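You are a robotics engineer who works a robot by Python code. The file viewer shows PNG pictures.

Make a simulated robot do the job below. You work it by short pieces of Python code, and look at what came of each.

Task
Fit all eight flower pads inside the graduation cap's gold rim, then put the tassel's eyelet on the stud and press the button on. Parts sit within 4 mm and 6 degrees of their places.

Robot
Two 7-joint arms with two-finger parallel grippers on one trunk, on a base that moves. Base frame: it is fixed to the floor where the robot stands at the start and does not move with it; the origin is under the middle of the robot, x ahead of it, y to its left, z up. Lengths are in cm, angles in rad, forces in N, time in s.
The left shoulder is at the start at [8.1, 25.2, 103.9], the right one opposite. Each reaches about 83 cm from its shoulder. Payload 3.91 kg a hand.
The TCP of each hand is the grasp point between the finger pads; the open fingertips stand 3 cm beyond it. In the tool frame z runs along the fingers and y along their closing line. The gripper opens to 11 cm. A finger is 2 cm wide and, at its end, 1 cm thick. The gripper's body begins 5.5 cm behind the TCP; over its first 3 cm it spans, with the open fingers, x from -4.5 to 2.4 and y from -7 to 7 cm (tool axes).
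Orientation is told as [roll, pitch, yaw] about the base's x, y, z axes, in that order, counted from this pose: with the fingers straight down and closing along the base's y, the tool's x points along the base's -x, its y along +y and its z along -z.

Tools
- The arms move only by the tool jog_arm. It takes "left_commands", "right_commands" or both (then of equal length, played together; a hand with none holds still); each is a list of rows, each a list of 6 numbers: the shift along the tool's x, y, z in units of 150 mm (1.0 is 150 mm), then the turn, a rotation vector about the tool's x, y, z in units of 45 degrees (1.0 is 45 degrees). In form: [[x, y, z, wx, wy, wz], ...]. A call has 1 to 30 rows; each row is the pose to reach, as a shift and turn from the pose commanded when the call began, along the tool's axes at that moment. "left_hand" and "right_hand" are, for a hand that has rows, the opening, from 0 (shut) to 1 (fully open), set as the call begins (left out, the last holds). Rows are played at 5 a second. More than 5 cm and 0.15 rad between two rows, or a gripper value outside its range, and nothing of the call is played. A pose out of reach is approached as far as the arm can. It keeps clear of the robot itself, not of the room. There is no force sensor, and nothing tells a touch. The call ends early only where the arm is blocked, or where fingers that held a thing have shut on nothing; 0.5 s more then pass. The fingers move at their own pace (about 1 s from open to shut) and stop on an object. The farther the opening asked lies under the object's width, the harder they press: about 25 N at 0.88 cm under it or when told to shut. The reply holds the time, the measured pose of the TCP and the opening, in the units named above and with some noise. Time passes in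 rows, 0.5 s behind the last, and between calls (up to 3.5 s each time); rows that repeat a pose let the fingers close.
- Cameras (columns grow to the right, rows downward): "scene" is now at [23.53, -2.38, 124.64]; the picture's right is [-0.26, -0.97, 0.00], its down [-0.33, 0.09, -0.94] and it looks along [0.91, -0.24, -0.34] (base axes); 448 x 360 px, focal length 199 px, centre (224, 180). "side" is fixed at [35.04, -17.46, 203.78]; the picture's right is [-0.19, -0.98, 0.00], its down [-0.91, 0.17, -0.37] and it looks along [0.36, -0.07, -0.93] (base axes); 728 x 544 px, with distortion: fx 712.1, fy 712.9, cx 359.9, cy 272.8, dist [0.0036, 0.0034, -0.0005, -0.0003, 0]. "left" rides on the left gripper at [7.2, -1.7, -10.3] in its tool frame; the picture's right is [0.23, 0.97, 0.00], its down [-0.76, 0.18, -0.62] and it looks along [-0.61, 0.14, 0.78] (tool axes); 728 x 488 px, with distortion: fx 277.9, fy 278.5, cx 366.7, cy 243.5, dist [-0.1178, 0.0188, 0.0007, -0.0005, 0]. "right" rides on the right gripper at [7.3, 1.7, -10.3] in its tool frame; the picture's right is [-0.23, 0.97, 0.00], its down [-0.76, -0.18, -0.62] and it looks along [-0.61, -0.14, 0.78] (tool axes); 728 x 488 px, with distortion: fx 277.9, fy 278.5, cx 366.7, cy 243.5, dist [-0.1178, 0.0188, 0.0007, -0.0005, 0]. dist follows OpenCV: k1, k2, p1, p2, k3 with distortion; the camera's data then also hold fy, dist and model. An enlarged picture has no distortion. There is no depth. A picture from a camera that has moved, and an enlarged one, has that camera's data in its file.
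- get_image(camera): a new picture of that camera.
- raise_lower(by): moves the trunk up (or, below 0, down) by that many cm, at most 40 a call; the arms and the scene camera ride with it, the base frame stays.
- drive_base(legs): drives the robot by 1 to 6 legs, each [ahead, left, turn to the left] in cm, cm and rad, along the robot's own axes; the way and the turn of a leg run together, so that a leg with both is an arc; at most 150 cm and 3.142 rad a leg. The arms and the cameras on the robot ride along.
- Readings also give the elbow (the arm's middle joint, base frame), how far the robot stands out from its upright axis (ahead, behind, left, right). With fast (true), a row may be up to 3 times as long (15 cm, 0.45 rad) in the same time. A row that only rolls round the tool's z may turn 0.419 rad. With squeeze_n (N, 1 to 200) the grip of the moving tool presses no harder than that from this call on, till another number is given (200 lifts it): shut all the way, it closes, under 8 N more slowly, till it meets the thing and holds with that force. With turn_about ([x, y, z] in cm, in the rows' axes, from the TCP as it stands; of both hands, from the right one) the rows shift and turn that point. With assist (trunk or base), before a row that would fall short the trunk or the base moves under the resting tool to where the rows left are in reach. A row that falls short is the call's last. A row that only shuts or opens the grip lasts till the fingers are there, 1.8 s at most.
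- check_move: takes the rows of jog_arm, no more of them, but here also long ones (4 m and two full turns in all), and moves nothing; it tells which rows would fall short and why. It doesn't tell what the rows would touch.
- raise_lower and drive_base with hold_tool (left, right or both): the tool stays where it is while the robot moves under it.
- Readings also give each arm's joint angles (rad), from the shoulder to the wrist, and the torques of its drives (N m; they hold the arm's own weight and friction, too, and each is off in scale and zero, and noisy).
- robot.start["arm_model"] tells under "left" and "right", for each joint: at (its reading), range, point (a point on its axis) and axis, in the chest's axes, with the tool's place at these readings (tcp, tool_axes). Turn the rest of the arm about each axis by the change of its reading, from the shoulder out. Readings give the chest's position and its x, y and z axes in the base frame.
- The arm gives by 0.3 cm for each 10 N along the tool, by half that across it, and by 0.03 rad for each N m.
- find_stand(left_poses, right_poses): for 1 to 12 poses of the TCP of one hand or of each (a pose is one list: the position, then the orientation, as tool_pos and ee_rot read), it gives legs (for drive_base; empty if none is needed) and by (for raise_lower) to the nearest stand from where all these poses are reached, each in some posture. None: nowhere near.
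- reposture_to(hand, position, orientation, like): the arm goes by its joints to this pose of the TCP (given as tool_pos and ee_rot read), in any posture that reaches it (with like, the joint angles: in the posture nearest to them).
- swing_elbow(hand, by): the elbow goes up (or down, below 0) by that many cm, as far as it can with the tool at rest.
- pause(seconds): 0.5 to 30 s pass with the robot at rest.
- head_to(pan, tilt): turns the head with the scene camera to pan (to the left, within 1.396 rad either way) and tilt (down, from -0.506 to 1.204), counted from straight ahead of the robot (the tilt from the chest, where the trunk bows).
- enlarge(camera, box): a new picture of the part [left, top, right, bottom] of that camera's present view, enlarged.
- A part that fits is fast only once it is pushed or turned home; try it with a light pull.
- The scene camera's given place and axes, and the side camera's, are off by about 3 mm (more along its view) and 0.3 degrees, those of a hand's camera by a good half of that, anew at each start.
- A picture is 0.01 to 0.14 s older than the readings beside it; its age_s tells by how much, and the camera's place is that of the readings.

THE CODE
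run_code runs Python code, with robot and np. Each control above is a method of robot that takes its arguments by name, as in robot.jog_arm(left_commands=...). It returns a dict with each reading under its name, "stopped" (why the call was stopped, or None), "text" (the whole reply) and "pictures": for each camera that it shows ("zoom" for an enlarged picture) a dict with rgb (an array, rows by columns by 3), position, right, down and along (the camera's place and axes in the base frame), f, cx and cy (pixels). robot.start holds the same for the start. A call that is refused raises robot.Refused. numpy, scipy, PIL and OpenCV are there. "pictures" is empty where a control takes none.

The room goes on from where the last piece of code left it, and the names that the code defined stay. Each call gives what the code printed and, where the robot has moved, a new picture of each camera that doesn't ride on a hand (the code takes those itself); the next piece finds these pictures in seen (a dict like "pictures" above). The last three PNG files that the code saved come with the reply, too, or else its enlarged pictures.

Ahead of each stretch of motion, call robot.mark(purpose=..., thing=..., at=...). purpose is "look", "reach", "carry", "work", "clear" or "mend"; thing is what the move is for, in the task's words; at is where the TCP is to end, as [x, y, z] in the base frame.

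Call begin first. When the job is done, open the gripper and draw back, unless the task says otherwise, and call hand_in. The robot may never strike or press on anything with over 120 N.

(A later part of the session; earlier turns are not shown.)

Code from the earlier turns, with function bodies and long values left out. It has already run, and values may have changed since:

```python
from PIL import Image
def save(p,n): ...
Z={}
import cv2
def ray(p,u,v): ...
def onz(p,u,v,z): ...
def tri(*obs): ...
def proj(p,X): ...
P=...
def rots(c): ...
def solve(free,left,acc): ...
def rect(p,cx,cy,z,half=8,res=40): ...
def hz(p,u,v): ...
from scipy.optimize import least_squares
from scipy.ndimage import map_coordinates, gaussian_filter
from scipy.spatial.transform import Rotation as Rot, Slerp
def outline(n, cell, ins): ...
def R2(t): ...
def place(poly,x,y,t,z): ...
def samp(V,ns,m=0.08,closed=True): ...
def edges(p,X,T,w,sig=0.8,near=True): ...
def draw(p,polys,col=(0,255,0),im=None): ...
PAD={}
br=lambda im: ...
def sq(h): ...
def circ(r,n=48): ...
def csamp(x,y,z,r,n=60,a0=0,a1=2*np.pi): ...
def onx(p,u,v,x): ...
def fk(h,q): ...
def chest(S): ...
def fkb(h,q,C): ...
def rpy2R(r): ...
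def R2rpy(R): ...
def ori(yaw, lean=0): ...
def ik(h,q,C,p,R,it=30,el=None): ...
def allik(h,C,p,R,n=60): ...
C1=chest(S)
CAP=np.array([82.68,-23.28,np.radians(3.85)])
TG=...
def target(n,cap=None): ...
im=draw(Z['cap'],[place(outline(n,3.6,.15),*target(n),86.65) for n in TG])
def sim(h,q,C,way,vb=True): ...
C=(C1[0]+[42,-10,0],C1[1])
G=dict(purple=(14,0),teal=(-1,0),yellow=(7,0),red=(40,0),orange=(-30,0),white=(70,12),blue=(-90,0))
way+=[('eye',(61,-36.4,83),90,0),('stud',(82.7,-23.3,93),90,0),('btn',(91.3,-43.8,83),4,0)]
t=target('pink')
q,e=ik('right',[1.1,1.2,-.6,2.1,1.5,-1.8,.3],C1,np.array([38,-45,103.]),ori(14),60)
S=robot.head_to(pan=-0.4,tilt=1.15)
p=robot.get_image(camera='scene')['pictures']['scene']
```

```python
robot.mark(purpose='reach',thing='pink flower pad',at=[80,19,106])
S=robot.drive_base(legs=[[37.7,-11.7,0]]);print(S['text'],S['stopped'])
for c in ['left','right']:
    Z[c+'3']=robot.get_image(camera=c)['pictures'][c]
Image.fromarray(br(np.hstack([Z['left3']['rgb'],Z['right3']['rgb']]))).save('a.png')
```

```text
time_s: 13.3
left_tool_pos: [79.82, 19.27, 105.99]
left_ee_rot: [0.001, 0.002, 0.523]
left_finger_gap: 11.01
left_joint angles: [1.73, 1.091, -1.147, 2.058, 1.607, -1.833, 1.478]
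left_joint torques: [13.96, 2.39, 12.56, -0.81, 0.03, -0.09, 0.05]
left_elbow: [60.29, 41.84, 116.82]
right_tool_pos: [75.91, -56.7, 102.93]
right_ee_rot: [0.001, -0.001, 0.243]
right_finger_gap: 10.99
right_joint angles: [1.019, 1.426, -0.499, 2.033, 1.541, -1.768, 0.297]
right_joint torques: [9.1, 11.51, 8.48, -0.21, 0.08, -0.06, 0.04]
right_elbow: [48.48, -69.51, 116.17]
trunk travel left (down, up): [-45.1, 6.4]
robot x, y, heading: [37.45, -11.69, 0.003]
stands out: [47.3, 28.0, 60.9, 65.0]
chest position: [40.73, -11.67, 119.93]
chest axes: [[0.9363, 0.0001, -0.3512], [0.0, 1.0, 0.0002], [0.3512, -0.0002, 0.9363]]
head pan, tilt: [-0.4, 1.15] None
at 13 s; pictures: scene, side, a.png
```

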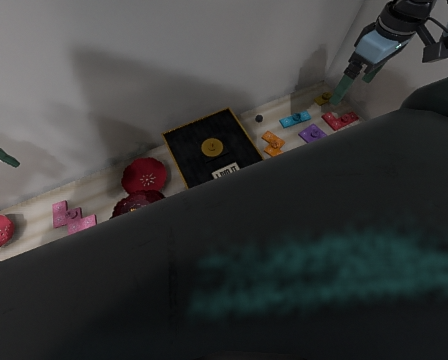

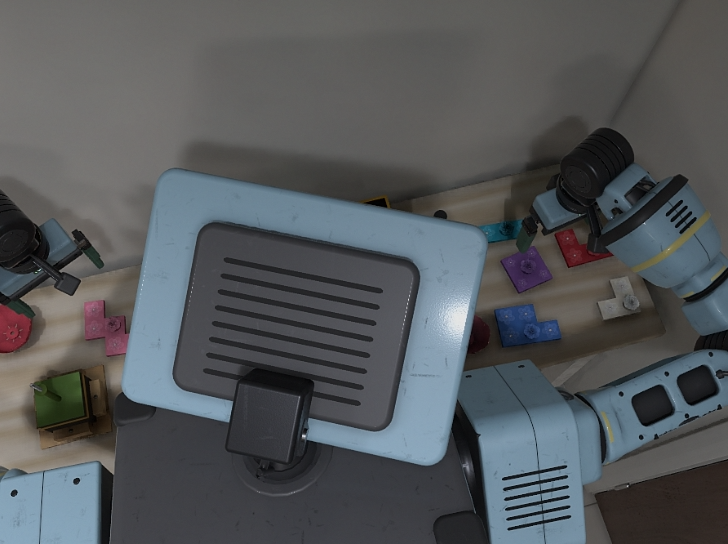

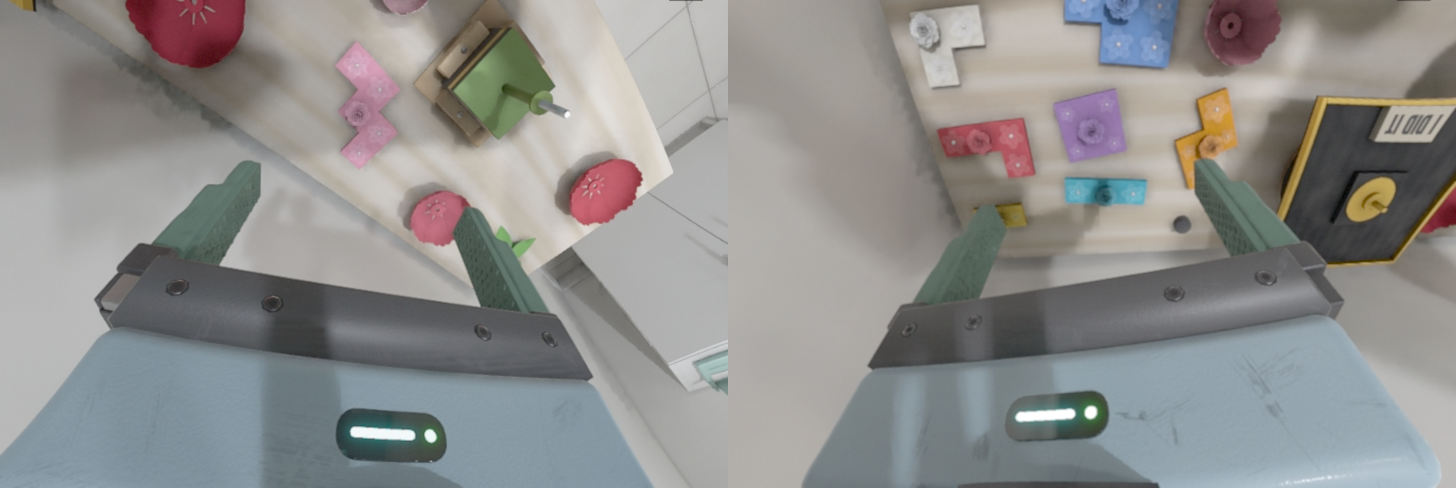

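```python
robot.mark(purpose='look',thing='graduation cap',at=[80,19,106])
S=robot.head_to(pan=-0.35,tilt=0.66);print(S['stopped'],S['left_tool_pos'],S['left_ee_rot'],S['right_tool_pos'],S['right_ee_rot'])
def pose(S,h): return np.array(S[h+'_tool_pos'],float),rpy2R(S[h+'_ee_rot'])
def camR(p): return np.c_[p['right'],p['down'],p['along']]
for h in('left','right'):
    for s,p in((robot.start,Z[h]),(S,Z[h+'3']),(S,robot.get_image(camera=h)['pictures'][h])):
        t,R=pose(s,h);print(h,(R.T@(p['position']-t)).round(2),Rot.from_matrix(R.T@camR(p)).as_rotvec().round(4))
def zoom(cam,X,m=1.25,full=None,minw=None):
    p=robot.get_image(camera=cam)['pictures'][cam] if full is None else full
    H,W=p['rgb'].shape[:2];uv=proj(p,X);lo,hi=uv.min(0),uv.max(0);c=(lo+hi)/2
    w=max((hi-lo)[0]*m,(hi-lo)[1]*m*W/H,W/6 if minw is None else minw);h=w*H/W
    b=[max(0,c[0]-w/2),max(0,c[1]-h/2),min(W,c[0]+w/2),min(H,c[1]+h/2)]
    z=robot.enlarge(camera=cam,box=[int(round(x)) for x in b])['pictures']['zoom'];z['cam']=cam;return z
def padV(n,q,z,ins=.06): return place(outline(n,3.6,ins),*q[:3],z)
def sheet(ims,fn='a.png',cols=2,size=(728,488)):
    out=[]
    for im in ims:
        s=min(size[0]/im.shape[1],size[1]/im.shape[0]);im=cv2.resize(im,None,fx=s,fy=s,interpolation=cv2.INTER_CUBIC if s>1 else cv2.INTER_AREA)
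        o=np.zeros((size[1],size[0],3),np.uint8);o[:im.shape[0],:im.shape[1]]=im[:size[1],:size[0]];out.append(o)
    while len(out)%cols:out.append(out[0]*0)
    Image.fromarray(np.vstack([np.hstack(out[i:i+cols]) for i in range(0,len(out),cols)])).save(fn)
V3={};ims=[]
for cam,n in[('left','pink'),('right','purple'),('right','red'),('right','teal'),('right','white'),('right','orange'),('right','blue')]:
    V=padV(n,PAD[n],80.6);V3[n]=zoom(cam,V);ims.append(draw(V3[n],[V]))
V=place(sq(11.4),*CAP,86.65)
for cam in('right','scene'):
    V3['cap'+cam]=zoom(cam,V,1.1);ims.append(br(draw(V3['cap'+cam],[V])))
sheet(ims,cols=3,size=(600,402))
```

```text
None [79.79, 19.29, 106.01] [0.001, 0.002, 0.523] [75.88, -56.68, 102.97] [0.001, -0.001, 0.243]
left [  7.05  -1.74 -10.43] [-0.5705 -0.4479  1.2902]
left [  7.07  -1.74 -10.31] [-0.5674 -0.4511  1.2853]
left [  7.08  -1.71 -10.33] [-0.5673 -0.4515  1.2851]
right [  7.4    1.62 -10.35] [-0.4772 -0.6018  1.7233]
right [  7.36   1.58 -10.32] [-0.4788 -0.6037  1.7226]
right [  7.4    1.6  -10.35] [-0.479  -0.6043  1.7227]
at 15 s; pictures: scene, side, a.png
```

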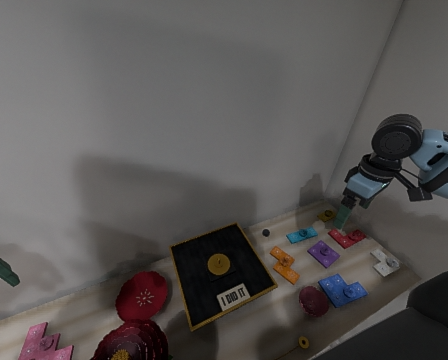

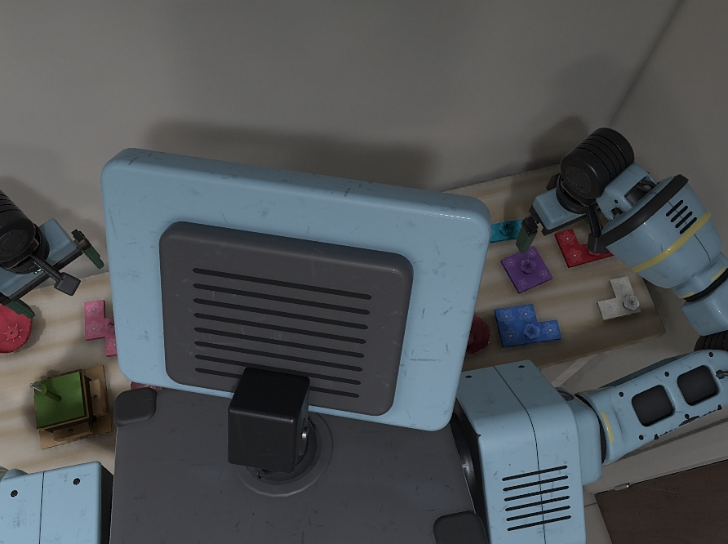

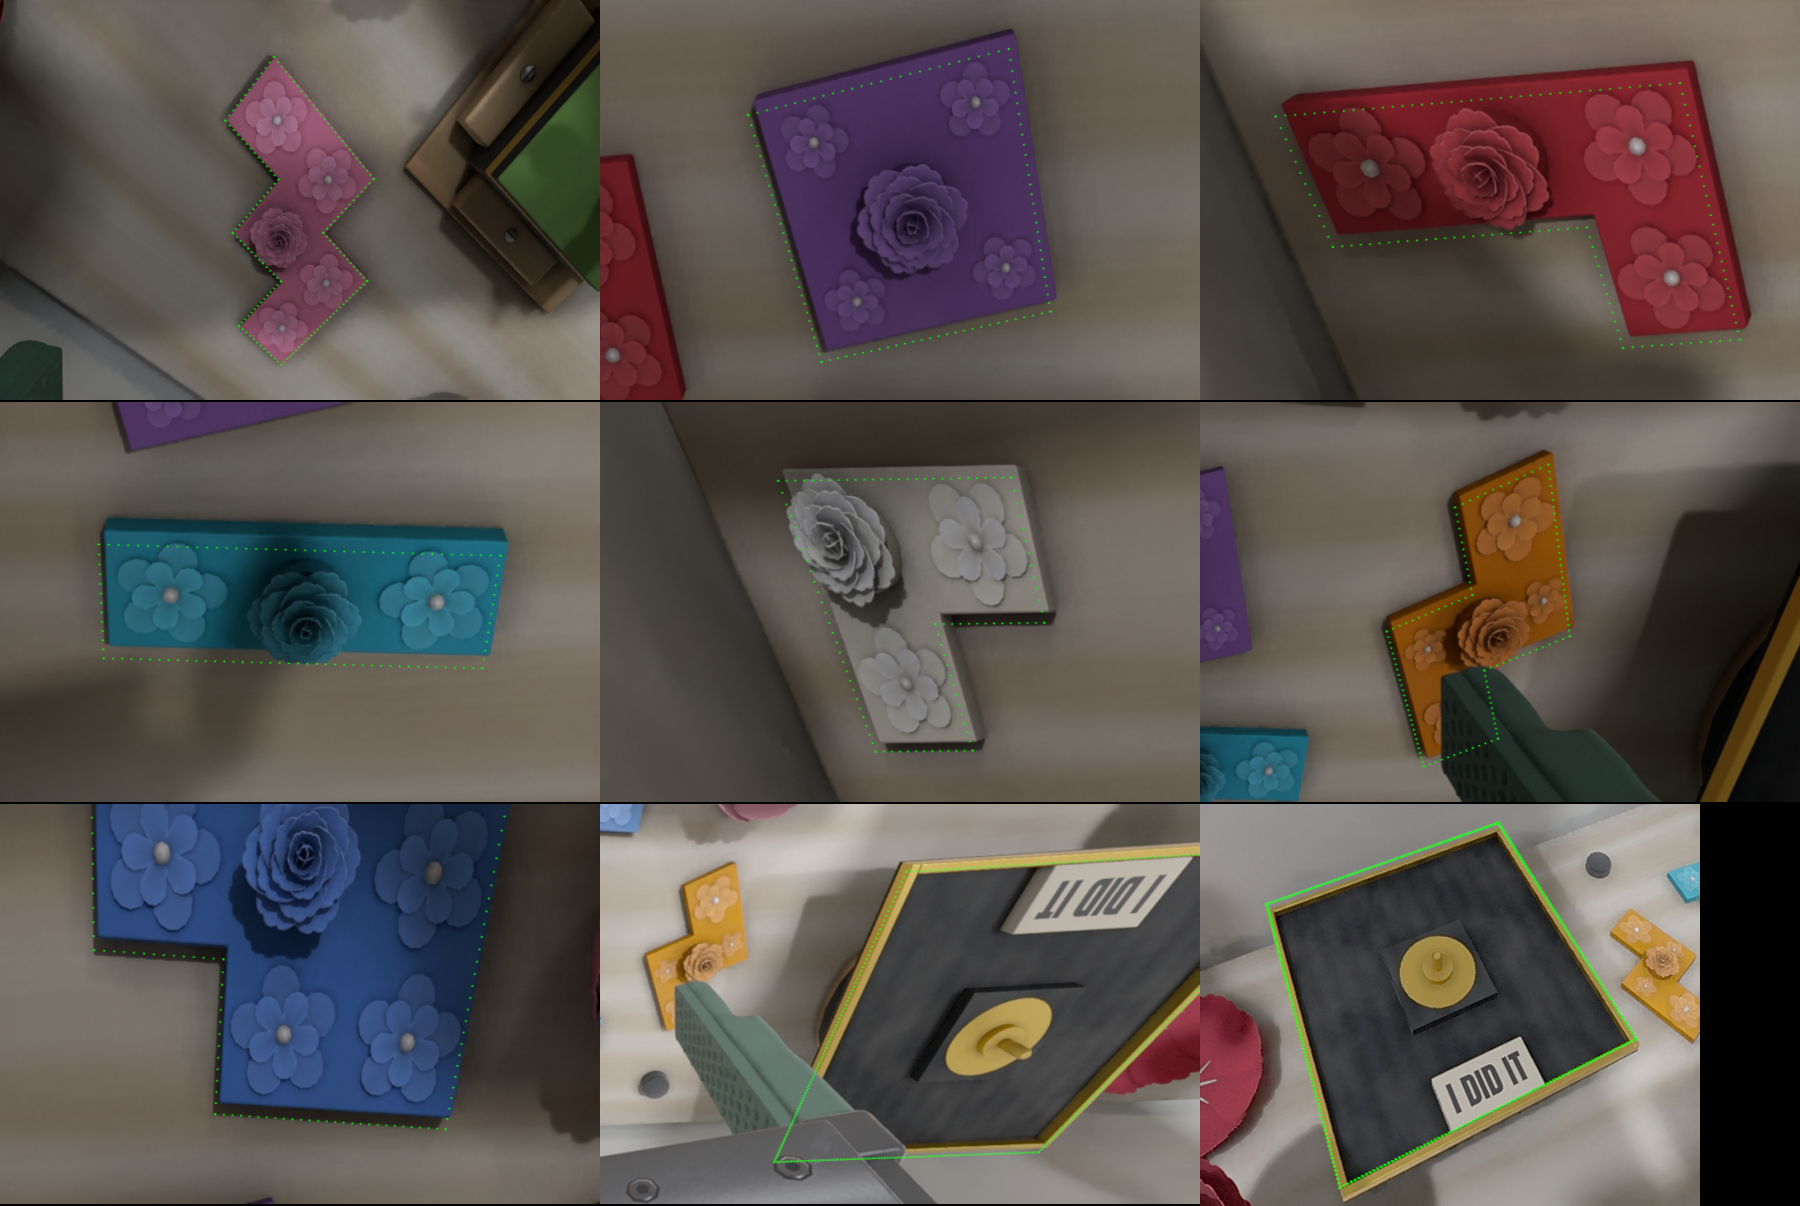

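```python
PR={} # name: [value, prior mean, sigma]
def par(n,v,s): PR[n]=[float(v),float(v),s]
def val(n): return PR[n][0]
for c,st,sr in(('side',.4,.006),('scene',.4,.006),('left',.2,.0035),('right',.2,.0035)):
    for i in range(3): par(f'{c}.t{i}',0,st);par(f'{c}.r{i}',0,sr)
def newobj(o,q,z=None,tilt=False):
    par(o+'.x',q[0],5);par(o+'.y',q[1],5);par(o+'.a',q[2],1)
    if z is not None: par(o+'.z',z,5)
    if tilt: par(o+'.u',0,.03);par(o+'.v',0,.03)
for n in PAD:newobj(n,PAD[n])
newobj('cap',CAP,86.65);par('zpad',80.6,5)
for n,v,s in[('pin',-.06,.05),('pinb',-.06,.05),('ph',-.8,.2),('disc',3.15,.2),('rin',.1,.1),('rinb',.1,.1),('rout',.6,.1),('rz',0,.3),('fz',-.8,.3),('lz',0,.3),('lin',-.05,.1),('zero',0,1e-5)]:par(n,v,s)
def segs(poly,sp=.25,m=.25):
    B=[];N=[]
    for i in range(len(poly)):
        a,b=poly[i],poly[(i+1)%len(poly)];l=np.linalg.norm(b-a);t=(b-a)/l
        s=np.linspace(m,l-m,max(2,int(l/sp)));B.append(a+s[:,None]*t);N.append(np.tile([t[1],-t[0]],(len(s),1)))
    return np.vstack(B),np.vstack(N)
# feature: base, normal, offset par, z par, facing rule (+1 face seen, -1 face hidden, 0 any), sign of the face normal
def feats(kind):
    if kind in P:
        B,N=segs(outline(kind,3.6,0));return [(B,N,'pin','zero',-1,1),(B,N,'pin','zero',2,1),(B,N,'pinb','ph',1,1)]
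    B,N=segs(sq(10.8),.4,.6);c=circ(1,72);LB,LN=segs(np.array([[-7.2,-3.6],[-7.2,3.6],[-10.4,3.6],[-10.4,-3.6]]));k=LN[:,0]>-.5
    return [(c*0,c,'disc','zero',0,1),(B,N,'rin','rz',-1,-1),(B,N,'rinb','fz',1,-1),(B,N,'rout','rz',-1,1),(LB[k],LN[k],'lin','lz',-1,1)]
def objT(o,g=val):
    R=Rot.from_euler('z',g(o+'.a')).as_matrix()
    if o+'.u' in PR:R=Rot.from_rotvec([g(o+'.u'),g(o+'.v'),0]).as_matrix()@R
    return np.array([g(o+'.x'),g(o+'.y'),g(o+'.z') if o+'.z' in PR else g('zpad')]),R
def cal(p,g=val):
    c=p['cam'];R=camR(p);U,_,Vt=np.linalg.svd(R);R=U@Vt
    q=dict(p);q['position']=p['position']+R@np.array([g(f'{c}.t{i}') for i in range(3)])
    R=R@Rot.from_rotvec([g(f'{c}.r{i}') for i in range(3)]).as_matrix();q['right'],q['down'],q['along']=R.T;return q
def loc(B,N,on,zn,g=val): return np.c_[B+N*g(on),np.full(len(B),g(zn))]
def hitbox(o,X,t,R,lo,hi):
    a=(o-t)@R;d=(X-t)@R-a;d[abs(d)<1e-9]=1e-9;t1=(np.array(lo)-a)/d;t2=(np.array(hi)-a)/d
    tn=np.minimum(t1,t2).max(1);tf=np.maximum(t1,t2).min(1);return (tn<tf)&(tf>0)&(tn<1)
def hitsph(o,X,c,r):
    d=X-o;L=np.linalg.norm(d,axis=1);d=d/L[:,None];s=np.clip(d@(c-o),0,L);return np.linalg.norm(o+d*s[:,None]-c,axis=1)<r
def handocc(S,o,X,cam):
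    m=np.zeros(len(X),bool)
    for h in('left','right'):
        t,R=pose(S,h);g=S[h+'_finger_gap']/2
        for lo,hi in[([-1.15,g-.1,-6],[1.15,g+1.3,3.1]),([-1.15,-g-1.3,-6],[1.15,-g+.1,3.1]),([-1.2,g,-6],[1.2,g+1.8,.8]),([-1.2,-g-1.8,-6],[1.2,-g,.8]),([-2.6,-6.3,-12],[2.6,6.3,-5.3]),([-4,-4,-24],[4,4,-11])]+([([3,-3.5,-14],[10,3.5,-9])] if cam!=h else []): m|=hitbox(o,X,t,R,lo,hi)
    return m
PLACED={}
def inpoly(poly,Q): return np.array([cv2.pointPolygonTest(poly.astype(np.float32),(float(a),float(b)),False)>0 for a,b in Q])
def measure(p,o,kind,S=None,rng_cm=.5,bottom=True):
    if '_g' not in p: p['_g']=gaussian_filter(np.sqrt(p['rgb'].astype(float)+4)*16,(.8,.8,0))
    pc=cal(p);t,R=objT(o);cp=pc['position'];F=[];ppc=p['f']/((t-cp)@pc['along'])
    for B,N,on,zn,rule,sg in feats(kind):
        if zn=='ph' and not bottom:continue
        Xl=loc(B,N,on,zn);X=Xl@R.T+t;cl=(cp-t)@R;d=cl-Xl;fc=sg*(d[:,:2]*N).sum(1)/d[:,2]
        k={0:fc*0==0,-1:fc<-.01,1:fc>.12,2:fc>.2}[rule]
        if S is not None:k&=~handocc(S,cp,X,p['cam'])
        if kind in P:
            k&=~hitsph(cp,X,t+R@[0,0,1.2],1.75)
            if zn=='ph':k&=~inpoly(outline(kind,3.6,.03),(Xl+d*(.8/d[:,2:]))[:,:2])
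        else: k&=~hitsph(cp,X,t+[0,0,1.6],1.0)
        for n,q in PLACED.items():
            if n!=kind:k&=~hitsph(cp,X,np.r_[q[:2],val('cap.z')+1.2],1.75)
            if zn=='fz':k&=~inpoly(place(outline(n,3.6,-.6),*q[:3],0)[:,:2],X[:,:2])
        if kind=='cap' and HELD:
            n,ho=HELD;th,Rh=objT(ho);Q=cp+(X-cp)*((th[2]-.4-cp[2])/(X[:,2]-cp[2]))[:,None]
            k&=~inpoly(outline(n,3.6,-.55),((Q-th)@Rh)[:,:2]);k&=~hitsph(cp,X,th+[0,0,1.2],1.75)
        uv=proj(pc,X);H,W=p['rgb'].shape[:2];k&=(uv[:,0]>5)&(uv[:,0]<W-6)&(uv[:,1]>5)&(uv[:,1]<H-6)&((X-cp)@pc['along']>1)
        if k.any():F.append((B[k],N[k],on,zn))
    if not F:return None
    Xl=np.vstack([loc(*f) for f in F]);Tl=np.vstack([np.c_[-f[1][:,1],f[1][:,0],0*f[1][:,0]] for f in F])
    if len(Xl)<15:return None
    def XT(d):
        Q=Rot.from_rotvec(d[3:]).as_matrix()@R;return Xl@Q.T+t+d[:3],Tl@Q.T
    G=gaussian_filter(p['_g'],(max(1,ppc*.04),max(1,ppc*.04),0));gy,gx=np.gradient(G,axis=(0,1));best=(-1,None)
    X,T=XT(np.zeros(6));uv=proj(pc,X);tt=proj(pc,X+T*.02)-uv;tt/=np.linalg.norm(tt,axis=1)[:,None]
    for dx in np.arange(-rng_cm,rng_cm+.01,.05):
        for dy in np.arange(-rng_cm,rng_cm+.01,.05):
            u=proj(pc,X+[dx,dy,0]).round().astype(int);i=np.clip(u[:,1],0,H-1);j=np.clip(u[:,0],0,W-1)
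            s=np.sqrt(np.linalg.norm(gx[i,j]*tt[:,1:]-gy[i,j]*tt[:,:1],axis=1)).sum()
            if s>best[0]:best=(s,[dx,dy])
    d=np.r_[best[1],0,0,0,0]
    for w in(.16,.1,.06,.05):
        e,nn,g=edges(pc,*XT(d),max(2,round(w*ppc)));ok=g>1.5
        r=least_squares(lambda d:np.r_[((proj(pc,XT(d)[0])-e)*nn).sum(1)[ok]/ppc/.015,d[2]/.3,d[3:5]/.01],d,loss='cauchy');d=r.x
    res=((proj(pc,XT(d)[0])-e)*nn).sum(1)/ppc;ok&=abs(res)<.05
    out=[];i=0
    for B,N,on,zn in F:
        k=ok[i:i+len(B)]
        if k.any():out.append((B[k],N[k],on,zn,e[i:i+len(B)][k],nn[i:i+len(B)][k]))
        i+=len(B)
    return dict(p=p,o=o,F=out,ppc=ppc,d=d,n=int(ok.sum()),tot=len(ok))
def resid(m,g=val):
    pc=cal(m['p'],g);t,R=objT(m['o'],g)
    return np.concatenate([((proj(pc,loc(B,N,on,zn,g)@R.T+t)-e)*nn).sum(1) for B,N,on,zn,e,nn in m['F']])/m['ppc']
def ba(M,names=None):
    deps=[]
    for m in M:
        s=set()
        def g(n):s.add(n);return val(n)
        resid(m,g);deps.append(s)
    names=sorted(set().union(*deps)-{'zero'}) if names is None else names;ix={n:i for i,n in enumerate(names)}
    for it in range(7):
        H=np.diag([1/PR[n][2]**2 for n in names]);b=np.array([(PR[n][1]-PR[n][0])/PR[n][2]**2 for n in names])
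        for m,s in zip(M,deps):
            r=resid(m);ns=[n for n in s if n in ix]
            if not ns:continue
            J=np.stack([(resid(m,lambda k:val(k)+(1e-5 if k==n else 0))-r)/1e-5 for n in ns],1)
            w=min(1,15/len(r))/.015**2/(1+(r/(.03 if it>2 else 1))**2);I=[ix[n] for n in ns]
            H[np.ix_(I,I)]+=J.T@(J*w[:,None]);b[I]-=J.T@(w*r)
        for n,x in zip(names,np.linalg.solve(H,b)):PR[n][0]+=x
    return dict(zip(names,np.sqrt(np.diag(np.linalg.inv(H)))))
def show(ms):
    ms=[m for m in(ms if isinstance(ms,list) else [ms]) if m];im=br(ms[0]['p']['rgb']).copy()
    for m in ms:
        pc=cal(m['p']);t,R=objT(m['o'])
        for B,N,on,zn,e,nn in m['F']:
            for u,v in proj(pc,loc(B,N,on,zn)@R.T+t):cv2.circle(im,(int(u*16),int(v*16)),14,(0,255,0),-1,cv2.LINE_AA,4)
    return im
def rep(M):
    for m in M:print(m['p']['cam'],m['o'],m['n'],'/',m['tot'],'d',m['d'][:3].round(2),'rms',np.sqrt(np.mean(resid(m)**2)).round(3))
HELD=None;M=[]
for n in PAD:Z[n]['cam']='side';M.append(measure(Z[n],n,n,rng_cm=.1))
for n in['cBL','cBR','cFL','cFR']:Z[n]['cam']='side';M.append(measure(Z[n],'cap','cap',rng_cm=.2))
for n in['scapL','scapR']:Z[n]['cam']='scene';M.append(measure(Z[n],'cap','cap',rng_cm=.3))
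for n,p in V3.items():o='cap' if n[:3]=='cap' else n;M.append(measure(p,o,o,S))
full=robot.get_image(camera='scene')['pictures']['scene']
for n in['purple','blue','orange','teal','white','pink']:M.append(measure(zoom('scene',padV(n,PAD[n],80.6),full=full),n,n,S))
for a in(1,-1):
    for b in(1,-1):M.append(measure(zoom('scene',place(sq(6.5)+[5*a,5*b],*CAP,86.65),1,full),'cap','cap',S))
sd=ba(M);rep(M)
print({n:(round(val(n),4),round(sd[n],4)) for n in sd if n.split('.')[0] not in P})
sheet([show(M[i]) for i in(8,12,14,15,16,21,22,24,-1)],cols=3,size=(600,402))
```

```text
side yellow 114 / 114 d [-0.16  0.15  0.34] rms 0.005
side teal 160 / 160 d [-0.18  0.14  0.43] rms 0.004
side red 201 / 201 d [-0.28  0.34  0.78] rms 0.005
side purple 168 / 168 d [-0.16  0.15  0.45] rms 0.011
side white 145 / 157 d [-0.12  0.22  0.47] rms 0.009
side blue 212 / 212 d [-0.14  0.18  0.58] rms 0.006
side orange 193 / 193 d [-0.22  0.13  0.61] rms 0.004
side pink 239 / 239 d [-0.07 -0.06  0.18] rms 0.01
side cap 132 / 164 d [-0.    0.06 -0.14] rms 0.019
side cap 172 / 186 d [ 0.33 -0.09 -0.85] rms 0.032
side cap 100 / 129 d [-1.02 -0.06  2.36] rms 0.061
side cap 149 / 186 d [-0. -0.  0.] rms 0.038
scene cap 193 / 354 d [-0.15 -0.01  0.07] rms 0.013
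scene cap 206 / 334 d [ 0.08 -0.28 -0.08] rms 0.028
left pink 116 / 117 d [-0.07  0.05  0.2 ] rms 0.008
right purple 112 / 112 d [-0.35  0.16 -0.01] rms 0.011
right red 201 / 201 d [-0.34  0.24 -0.03] rms 0.004
right teal 144 / 144 d [-0.38  0.16 -0.04] rms 0.007
right white 113 / 121 d [-0.27  0.25  0.04] rms 0.013
right orange 148 / 150 d [-0.3   0.3  -0.49] rms 0.053
right blue 65 / 67 d [-0.29  0.11 -0.01] rms 0.004
right cap 169 / 265 d [-0.49 -0.01  0.22] rms 0.032
scene cap 267 / 436 d [-0.5   0.04 -0.03] rms 0.028
scene purple 136 / 140 d [-0.46  0.23  0.21] rms 0.084
scene blue 167 / 167 d [-0.53  0.13  0.19] rms 0.007
scene orange 167 / 167 d [-0.57  0.05  0.04] rms 0.008
scene teal 153 / 156 d [-0.5   0.05 -0.05] rms 0.009
scene white 122 / 126 d [-0.53  0.37  0.35] rms 0.017
scene pink 133 / 156 d [-0.8 -0.2  0.3] rms 0.01
scene cap 92 / 186 d [ 0.   -0.43 -0.05] rms 0.438
scene cap 154 / 235 d [-0.18 -0.18 -0.52] rms 0.011
scene cap 123 / 173 d [-0.35 -0.44 -0.28] rms 0.37
scene cap 164 / 209 d [-0.46 -0.11 -0.15] rms 0.024
{'cap.a': (np.float64(0.069), np.float64(0.0006)), 'cap.x': (np.float64(82.169), np.float64(0.0847)), 'cap.y': (np.float64(-23.0618), np.float64(0.1223)), 'cap.z': (np.float64(87.3579), np.float64(0.0768)), 'disc': (np.float64(3.0069), np.float64(0.0054)), 'fz': (np.float64(-0.9062), np.float64(0.0145)), 'left.r0': (np.float64(0.0004), np.float64(0.0028)), 'left.r1': (np.float64(-0.0013), np.float64(0.0025)), 'left.r2': (np.float64(0.0037), np.float64(0.0022)), 'left.t0': (np.float64(0.1304), np.float64(0.1258)), 'left.t1': (np.float64(-0.09), np.float64(0.1263)), 'left.t2': (np.float64(-0.2628), np.float64(0.1043)), 'lin': (np.float64(-0.0358), np.float64(0.0076)), 'lz': (np.float64(-0.0983), np.float64(0.0155)), 'ph': (np.float64(-0.7951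), np.float64(0.0122)), 'pin': (np.float64(-0.0634), np.float64(0.0019)), 'pinb': (np.float64(-0.0613), np.float64(0.0048)), 'right.r0': (np.float64(0.0004), np.float64(0.0008)), 'right.r1': (np.float64(-0.0025), np.float64(0.0005)), 'right.r2': (np.float64(0.0028), np.float64(0.0005)), 'right.t0': (np.float64(0.2785), np.float64(0.1217)), 'right.t1': (np.float64(0.136), np.float64(0.09)), 'right.t2': (np.float64(-0.3505), np.float64(0.0662)), 'rin': (np.float64(0.0291), np.float64(0.0074)), 'rinb': (np.float64(0.0344), np.float64(0.0087)), 'rout': (np.float64(0.5166), np.float64(0.0072)), 'rz': (np.float64(-0.1901), np.float64(0.0123)), 'scene.r0': (np.float64(0.0017), np.float64(0.0004)), 'scene.r1': (np.float64(0.0024), np.float64(0.0004)), 'scene.r2': (np.float64(0.0031), np.float64(0.0004)), 'scene.t0': (np.float64(-0.2611), np.float64(0.1294)), 'scene.t1': (np.float64(-0.1081), np.float64(0.1056)), 'scene.t2': (np.float64(0.0199), np.float64(0.0609)), 'side.r0': (np.float64(-0.001), np.float64(0.0007)), 'side.r1': (np.float64(-0.0013), np.float64(0.0005)), 'side.r2': (np.float64(0.0018), np.float64(0.0005)), 'side.t0': (np.float64(0.0656), np.float64(0.1404)), 'side.t1': (np.float64(0.1921), np.float64(0.1237)), 'side.t2': (np.float64(0.1988), np.float64(0.0922)), 'zpad': (np.float64(80.9617), np.float64(0.0757))}
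at 15 s; pictures: a.png
```

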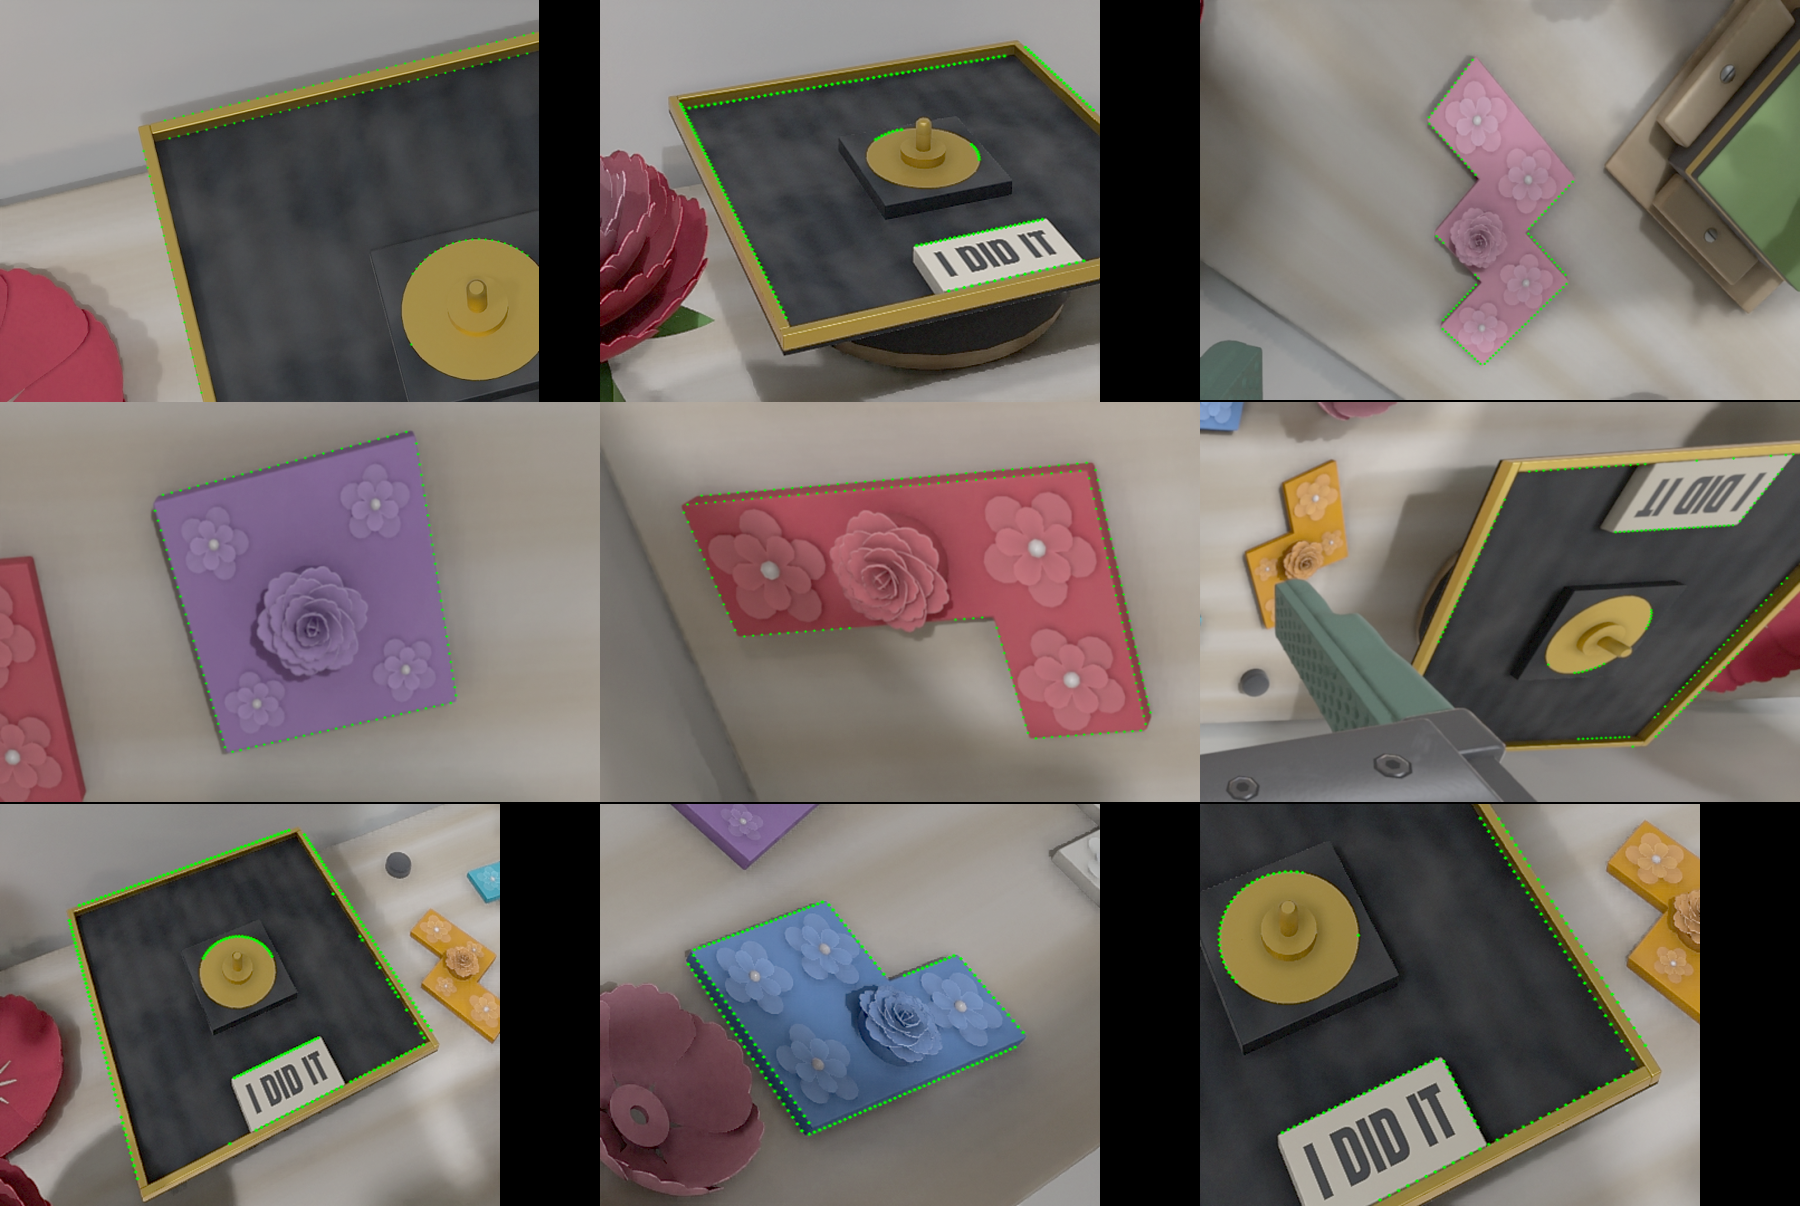

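```python
par('sc',1,.01)
def loc(B,N,on,zn,g=val): return np.c_[B*g('sc')+N*g(on),np.full(len(B),g(zn))]
for i,m in enumerate(M): m['S']=S if i>=14 else None
def remeasure(M):
    out=[]
    for m in M:
        k=measure(m['p'],m['o'],m['o'],m['S'],rng_cm=.05);k['S']=m['S'];out.append(k)
    return out
def pp(sd,all=False): print(', '.join(f'{n} {val(n):.4f}±{sd[n]:.4f}' for n in sd if all or n.split('.')[0] not in P))
for _ in range(2):M=remeasure(M);sd=ba(M)
rep(M);pp(sd)
sheet([show(M[i]) for i in(8,11,12,19,21,22)],cols=3,size=(600,402))
```

```text
side yellow 114 / 114 d [ 0.07 -0.07 -0.17] rms 0.005
side teal 160 / 160 d [ 0.04 -0.03 -0.1 ] rms 0.004
side red 201 / 201 d [-0.05  0.06  0.15] rms 0.005
side purple 168 / 168 d [ 0.04 -0.04 -0.12] rms 0.008
side white 146 / 157 d [ 0.02 -0.03 -0.08] rms 0.009
side blue 212 / 212 d [ 0. -0. -0.] rms 0.006
side orange 193 / 193 d [-0.03  0.02  0.09] rms 0.004
side pink 238 / 238 d [ 0.06  0.05 -0.17] rms 0.009
side cap 165 / 165 d [-0.01 -0.    0.05] rms 0.007
side cap 186 / 186 d [-0.   -0.01 -0.02] rms 0.006
side cap 127 / 127 d [-0.01  0.    0.12] rms 0.014
side cap 185 / 185 d [-0.04  0.    0.11] rms 0.013
scene cap 334 / 352 d [-0.01  0.    0.01] rms 0.008
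scene cap 314 / 334 d [ 0.04 -0.02 -0.02] rms 0.009
left pink 115 / 117 d [-0.    0.    0.03] rms 0.009
right purple 112 / 112 d [-0.    0.    0.02] rms 0.013
right red 201 / 201 d [ 0. -0. -0.] rms 0.004
right teal 144 / 144 d [ 0.01 -0.01 -0.03] rms 0.007
right white 99 / 107 d [-0.    0.02  0.04] rms 0.013
right orange 145 / 146 d [ 0.09  0.21 -0.44] rms 0.051
right blue 65 / 65 d [ 0.   -0.    0.02] rms 0.004
right cap 251 / 281 d [ 0.02  0.1  -0.11] rms 0.025
scene cap 383 / 436 d [ 0.05  0.01 -0.05] rms 0.027
scene purple 139 / 140 d [ 0.03 -0.07 -0.08] rms 0.009
scene blue 167 / 167 d [ 0.   -0.01 -0.02] rms 0.006
scene orange 167 / 167 d [ 0.05 -0.06 -0.13] rms 0.007
scene teal 153 / 156 d [ 0.12 -0.15 -0.22] rms 0.01
scene white 122 / 126 d [-0.03  0.14  0.16] rms 0.016
scene pink 129 / 129 d [-0.07 -0.08  0.15] rms 0.009
scene cap 188 / 188 d [-0.01  0.    0.02] rms 0.01
scene cap 225 / 225 d [ 0.   -0.01 -0.02] rms 0.009
scene cap 177 / 177 d [-0.01  0.    0.02] rms 0.016
scene cap 207 / 207 d [-0.02  0.    0.03] rms 0.012
cap.a 0.0698±0.0007, cap.x 82.1388±0.0843, cap.y -23.0541±0.1320, cap.z 87.2577±0.0858, disc 3.0091±0.0045, fz -0.9023±0.0124, left.r0 0.0007±0.0028, left.r1 -0.0007±0.0027, left.r2 0.0035±0.0022, left.t0 0.1674±0.1411, left.t1 -0.1600±0.1381, left.t2 -0.1919±0.1116, lin -0.0410±0.0073, lz -0.0726±0.0140, ph -0.8027±0.0121, pin -0.0637±0.0020, pinb -0.0644±0.0047, right.r0 0.0005±0.0008, right.r1 -0.0012±0.0005, right.r2 0.0028±0.0006, right.t0 0.2226±0.1216, right.t1 0.0648±0.0985, right.t2 -0.2795±0.0882, rin 0.0160±0.0073, rinb 0.0343±0.0088, rout 0.5286±0.0065, rz -0.2189±0.0092, sc 1.0003±0.0013, scene.r0 0.0008±0.0004, scene.r1 0.0020±0.0005, scene.r2 0.0026±0.0005, scene.t0 -0.2478±0.1323, scene.t1 -0.0653±0.1137, scene.t2 0.0729±0.1225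, side.r0 -0.0011±0.0007, side.r1 -0.0018±0.0005, side.r2 0.0013±0.0007, side.t0 0.1248±0.1403, side.t1 0.2387±0.1246, side.t2 0.2338±0.2094, zpad 80.8468±0.0823
at 15 s; pictures: a.png
```

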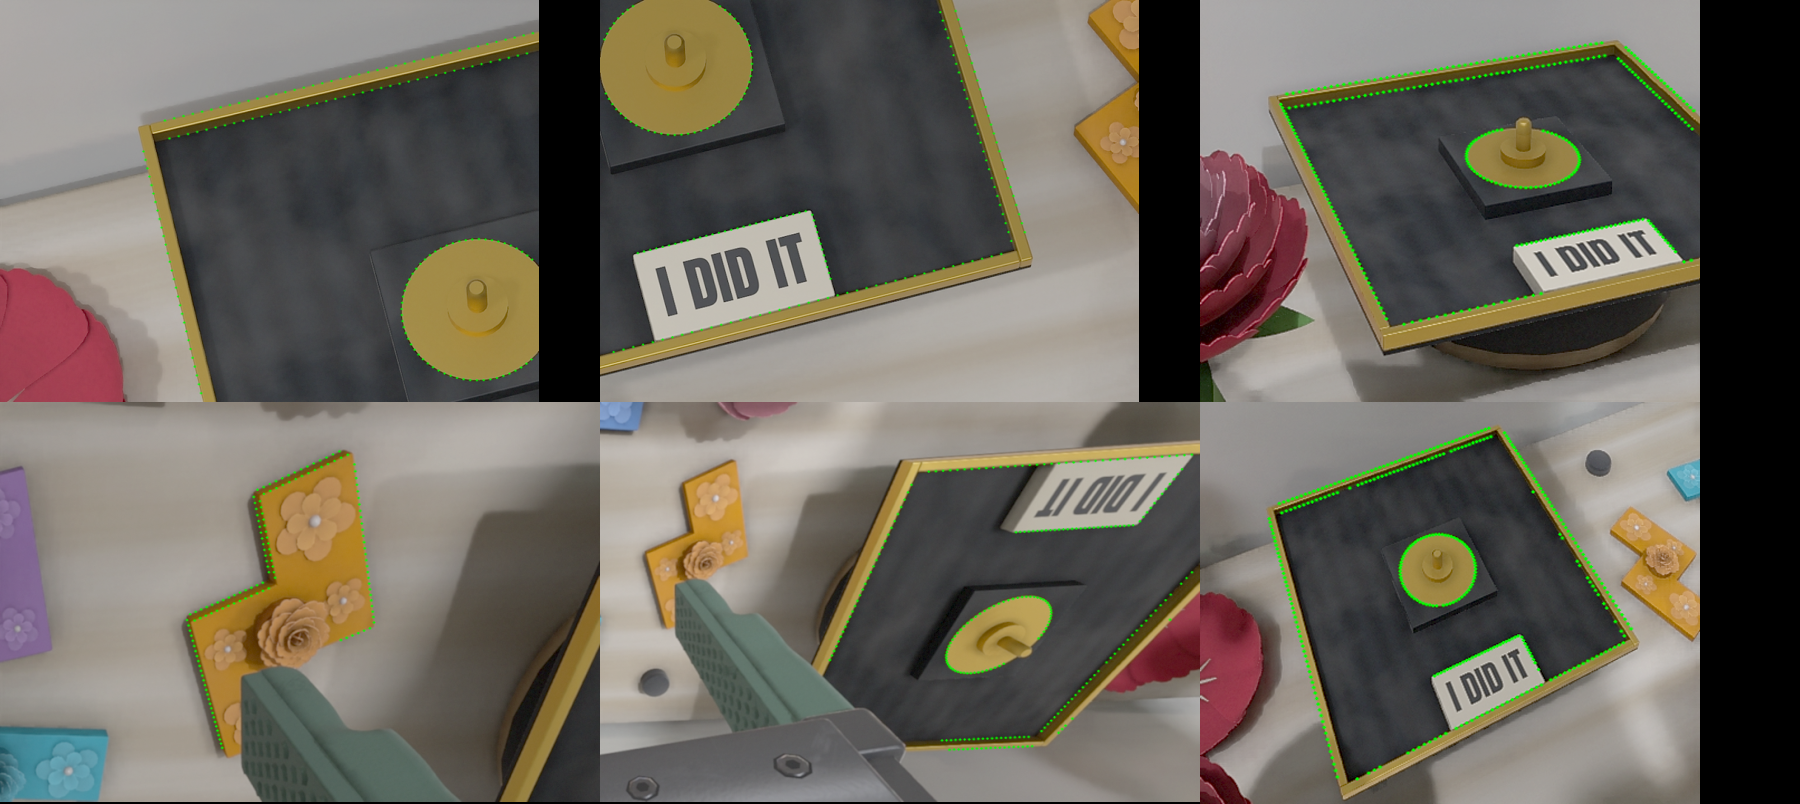

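```python
M=[m for i,m in enumerate(M) if i not in(19,22)]
HE={'left':[],'right':[]};FULL={}
def ortho(R): U,_,Vt=np.linalg.svd(R);return U@Vt
def hand(h,add=True):
    p=robot.get_image(camera=h)['pictures'][h];p['cam']=h;FULL[h]=p;Rc=ortho(camR(p))
    if add:
        t,R=pose(S,h);HE[h].append((Rc.T@(t-p['position']),Rc.T@R))
    return p['position']+Rc@np.mean([a for a,b in HE[h]],0),Rc@ortho(np.mean([b for a,b in HE[h]],0))
for h in HE:
    Rc=ortho(camR(Z[h]));t,R=pose(robot.start,h);HE[h].append((Rc.T@(t-Z[h]['position']),Rc.T@R))
CUR={h:hand(h) for h in HE}
GZ=2.2
def to6(t,R,yawref=None):
    e=np.degrees(R2rpy(R))
    if yawref is not None:e[2]+=360*round((yawref-e[2])/360)
    return np.r_[t+R[:,2]*GZ,e[2],e[1],e[0]]
def from6(w):
    R=rpy2R(np.radians([w[5],w[4],w[3]]));return np.array(w[:3])-R[:,2]*GZ,R
def plan(h,way,v=3.5,wv=.135,nmin=3,blend=3.):
    t0,Rr=CUR[h];W=[to6(t0,Rr,way[0][3])]+[np.r_[w,np.zeros(6-len(w))] for w in way]
    D=[W[0]]
    for i in range(1,len(W)-1):
        a,b,c=W[i-1:i+2];f1=min(.5,blend/(np.linalg.norm((b-a)[:3])+1e-6));f2=min(.5,blend/(np.linalg.norm((c-b)[:3])+1e-6))
        for s in np.linspace(0,1,9):D.append((1-s)**2*(b+(a-b)*f1)+2*s*(1-s)*b+s*s*(b+(c-b)*f2))
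    D=np.array(D+[W[-1]]);d=np.diff(D,axis=0)
    L=np.r_[0,np.cumsum(np.maximum(np.linalg.norm(d[:,:3],axis=1)/v,np.radians(np.linalg.norm(d[:,3:],axis=1))/wv)+1e-9)]
    n=max(nmin,int(np.ceil(L[-1]+2)));st=np.minimum(1,np.minimum(np.arange(1,n+1),np.arange(n,0,-1))/3);s=np.cumsum(st)/st.sum()*L[-1]
    Q=np.stack([np.interp(s,L,D[:,k]) for k in range(6)],1);rows=[]
    for w in Q:
        t,R=from6(w);rows.append([float(x) for x in np.r_[Rr.T@(t-t0)/15,Rot.from_matrix(Rr.T@R).as_rotvec()/(np.pi/4)]])
    return rows,Q
def go(left=None,right=None,gap={},check=True,sq_n=None,**kw):
    global S
    A={};T={}
    for h,way in(('left',left),('right',right)):
        if way is not None:A[h+'_commands'],Q=plan(h,way,**kw);T[h]=Q[-1]
    n=max(len(r) for r in A.values())
    for k in A:A[k]+=[A[k][-1]]*(n-len(A[k]))
    if check:
        c=robot.check_move(**A)['text']
        if 'every row' not in c:raise RuntimeError(c)
    for h,g in gap.items():A[h+'_hand']=g/11
    if sq_n:A['squeeze_n']=sq_n
    S=robot.jog_arm(**A)
    if S['stopped'] or 'short' in S['text']:print('!!',S['stopped'],S['text'])
    for h in T:
        CUR[h]=hand(h);w=to6(*CUR[h],T[h][3])
        print(h,n,'rows; at',w.round(2),'err',(w-T[h]).round(2),'gap',S[h+'_finger_gap'],'elbow',S[h+'_elbow'],'q',np.round(S[h+'_joint angles'],2))
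np.set_printoptions(suppress=True,linewidth=200)
def oq(o): return np.array([val(o+'.x'),val(o+'.y'),val(o+'.a')])
q=oq('pink');w=[q[0],q[1],val('zpad')+1.3+4.5,35,-10]
robot.mark(purpose='reach',thing='pink flower pad',at=list(from6(np.r_[w,0])[0]-[0,0,4.5]))
go(left=[w],gap={'left':4.8})
print(S['pictures'].keys(),S['chest position'])
m=measure(zoom('left',padV('pink',q,val('zpad')),full=FULL['left']),'pink','pink',S);M.append(m);sd=ba(M);rep([m]);pp(sd);print(oq('pink')-q)
sheet([br(FULL['left']['rgb']),show(m)])
```

```text
left 7 rows; at [80.53 18.77 86.55 35.02 -9.78 -0.05] err [-0.15 -0.09 -0.1   0.02  0.22 -0.05] gap 4.79 elbow [59.13, 41.33, 110.88] q [ 1.43  1.07 -1.36  2.1   1.08 -1.5   1.64]
dict_keys([]) [40.71, -11.65, 119.89]
left pink 141 / 141 d [-0.07 -0.16  0.2 ] rms 0.012
cap.a 0.0692±0.0007, cap.x 82.1111±0.0785, cap.y -23.2093±0.1168, cap.z 87.2307±0.0811, disc 3.0030±0.0041, fz -0.9043±0.0125, left.r0 0.0039±0.0008, left.r1 -0.0039±0.0011, left.r2 0.0008±0.0012, left.t0 0.1450±0.1136, left.t1 -0.2320±0.1052, left.t2 -0.1339±0.1046, lin -0.0418±0.0075, lz -0.0773±0.0141, ph -0.8005±0.0122, pin -0.0622±0.0019, pinb -0.0619±0.0048, right.r0 0.0001±0.0008, right.r1 -0.0019±0.0005, right.r2 0.0032±0.0006, right.t0 0.1495±0.1149, right.t1 -0.0100±0.0889, right.t2 -0.2440±0.0856, rin 0.0236±0.0075, rinb 0.0398±0.0088, rout 0.5325±0.0065, rz -0.2187±0.0094, sc 0.9981±0.0012, scene.r0 0.0008±0.0004, scene.r1 0.0027±0.0005, scene.r2 0.0029±0.0005, scene.t0 -0.1262±0.1184, scene.t1 -0.0227±0.1066, scene.t2 0.2069±0.1129, side.r0 -0.0009±0.0007, side.r1 -0.0014±0.0005, side.r2 0.0018±0.0006, side.t0 0.2305±0.1313, side.t1 0.2691±0.1210, side.t2 0.4876±0.1889, zpad 80.8423±0.0783
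[-0.00283764 -0.23642168 -0.0007995 ]
at 16 s; pictures: scene, side, a.png
```

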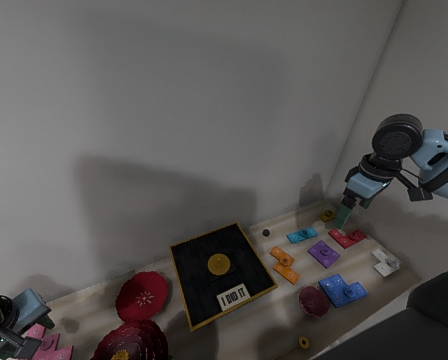

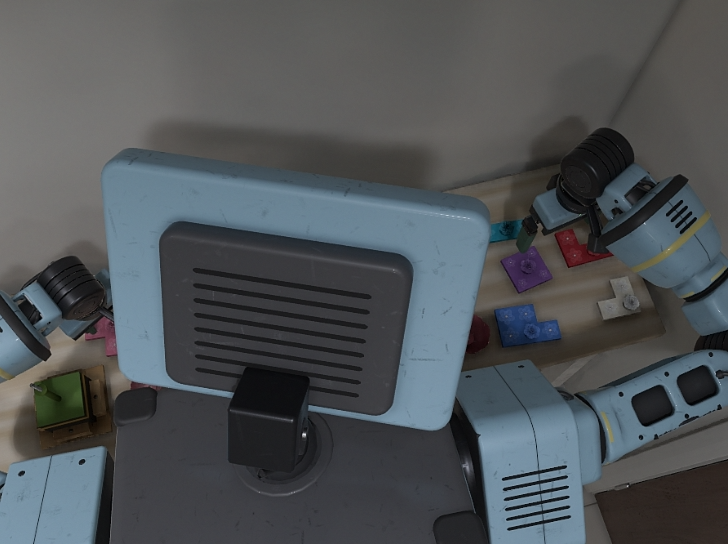

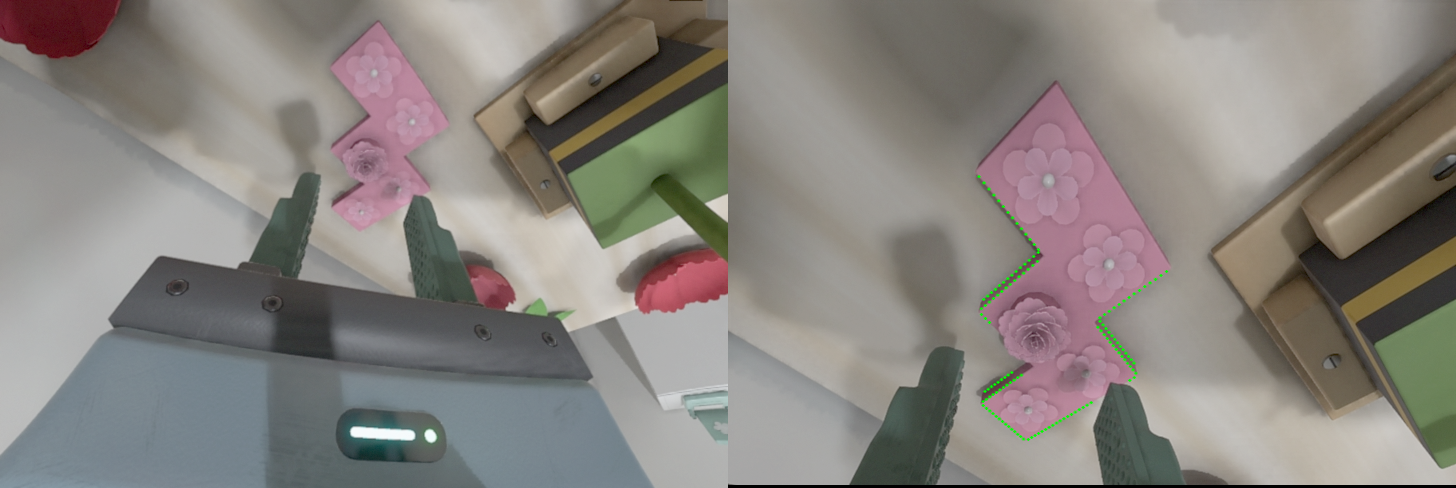

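```python
def grip(h,g,sq_n=None):
    global S
    A={h+'_commands':[[0.]*6],h+'_hand':g/11}
    if sq_n:A['squeeze_n']=sq_n
    S=robot.jog_arm(**A);old=to6(*CUR[h]);CUR[h]=hand(h);print('gap',S[h+'_finger_gap'],S['stopped'],'moved',(to6(*CUR[h])-old).round(2))
q=oq('pink')
go(left=[[q[0],q[1],val('zpad')+1.3,35,-10]],v=2)
grip('left',0,18)
def seepad(h,n,o,q,z,tilt=None,rng_cm=.3):
    newobj(o,q,z,True)
    if tilt is not None:PR[o+'.u'][0],PR[o+'.v'][0]=tilt
    p=zoom(h,padV(n,q,z),1.15,full=FULL[h]);nm=[o+'.'+k for k in'xyzauv']
    for r in(rng_cm,0):m=measure(p,o,n,S,rng_cm=r);sd=ba([m],nm)
    rep([m]);pp(sd,1);t,R=objT(o);th,Rh=CUR[h];print('in tool',(Rh.T@(t+R@[0,0,1.3]-th)).round(3));return m
m=seepad('left','pink','pinkG',q,val('zpad'));print(q)
sheet([br(FULL['left']['rgb']),show(m)])
```

```text
left 5 rows; at [ 80.98  18.77  82.21  35.12 -10.35  -0.09] err [ 0.3   0.14  0.07  0.12 -0.35 -0.09] gap 4.79 elbow [59.51, 40.54, 108.96] q [ 1.35  1.03 -1.39  2.03  0.98 -1.43  1.64]
gap 0.02 None moved [ 0.   -0.02 -0.   -0.02 -0.    0.02]
left pinkG 38 / 94 d [ 0.08  0.22 -0.21] rms 0.012
pinkG.x 80.5002±0.0536, pinkG.y 19.2704±0.0481, pinkG.z 80.4338±0.1044, pinkG.a -0.0298±0.0087, pinkG.u 0.0340±0.0120, pinkG.v 0.0014±0.0105
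in tool [0.201 0.667 2.644]
[80.67540794 18.62642856 -0.02945229]
at 20 s; pictures: scene, side, a.png
```

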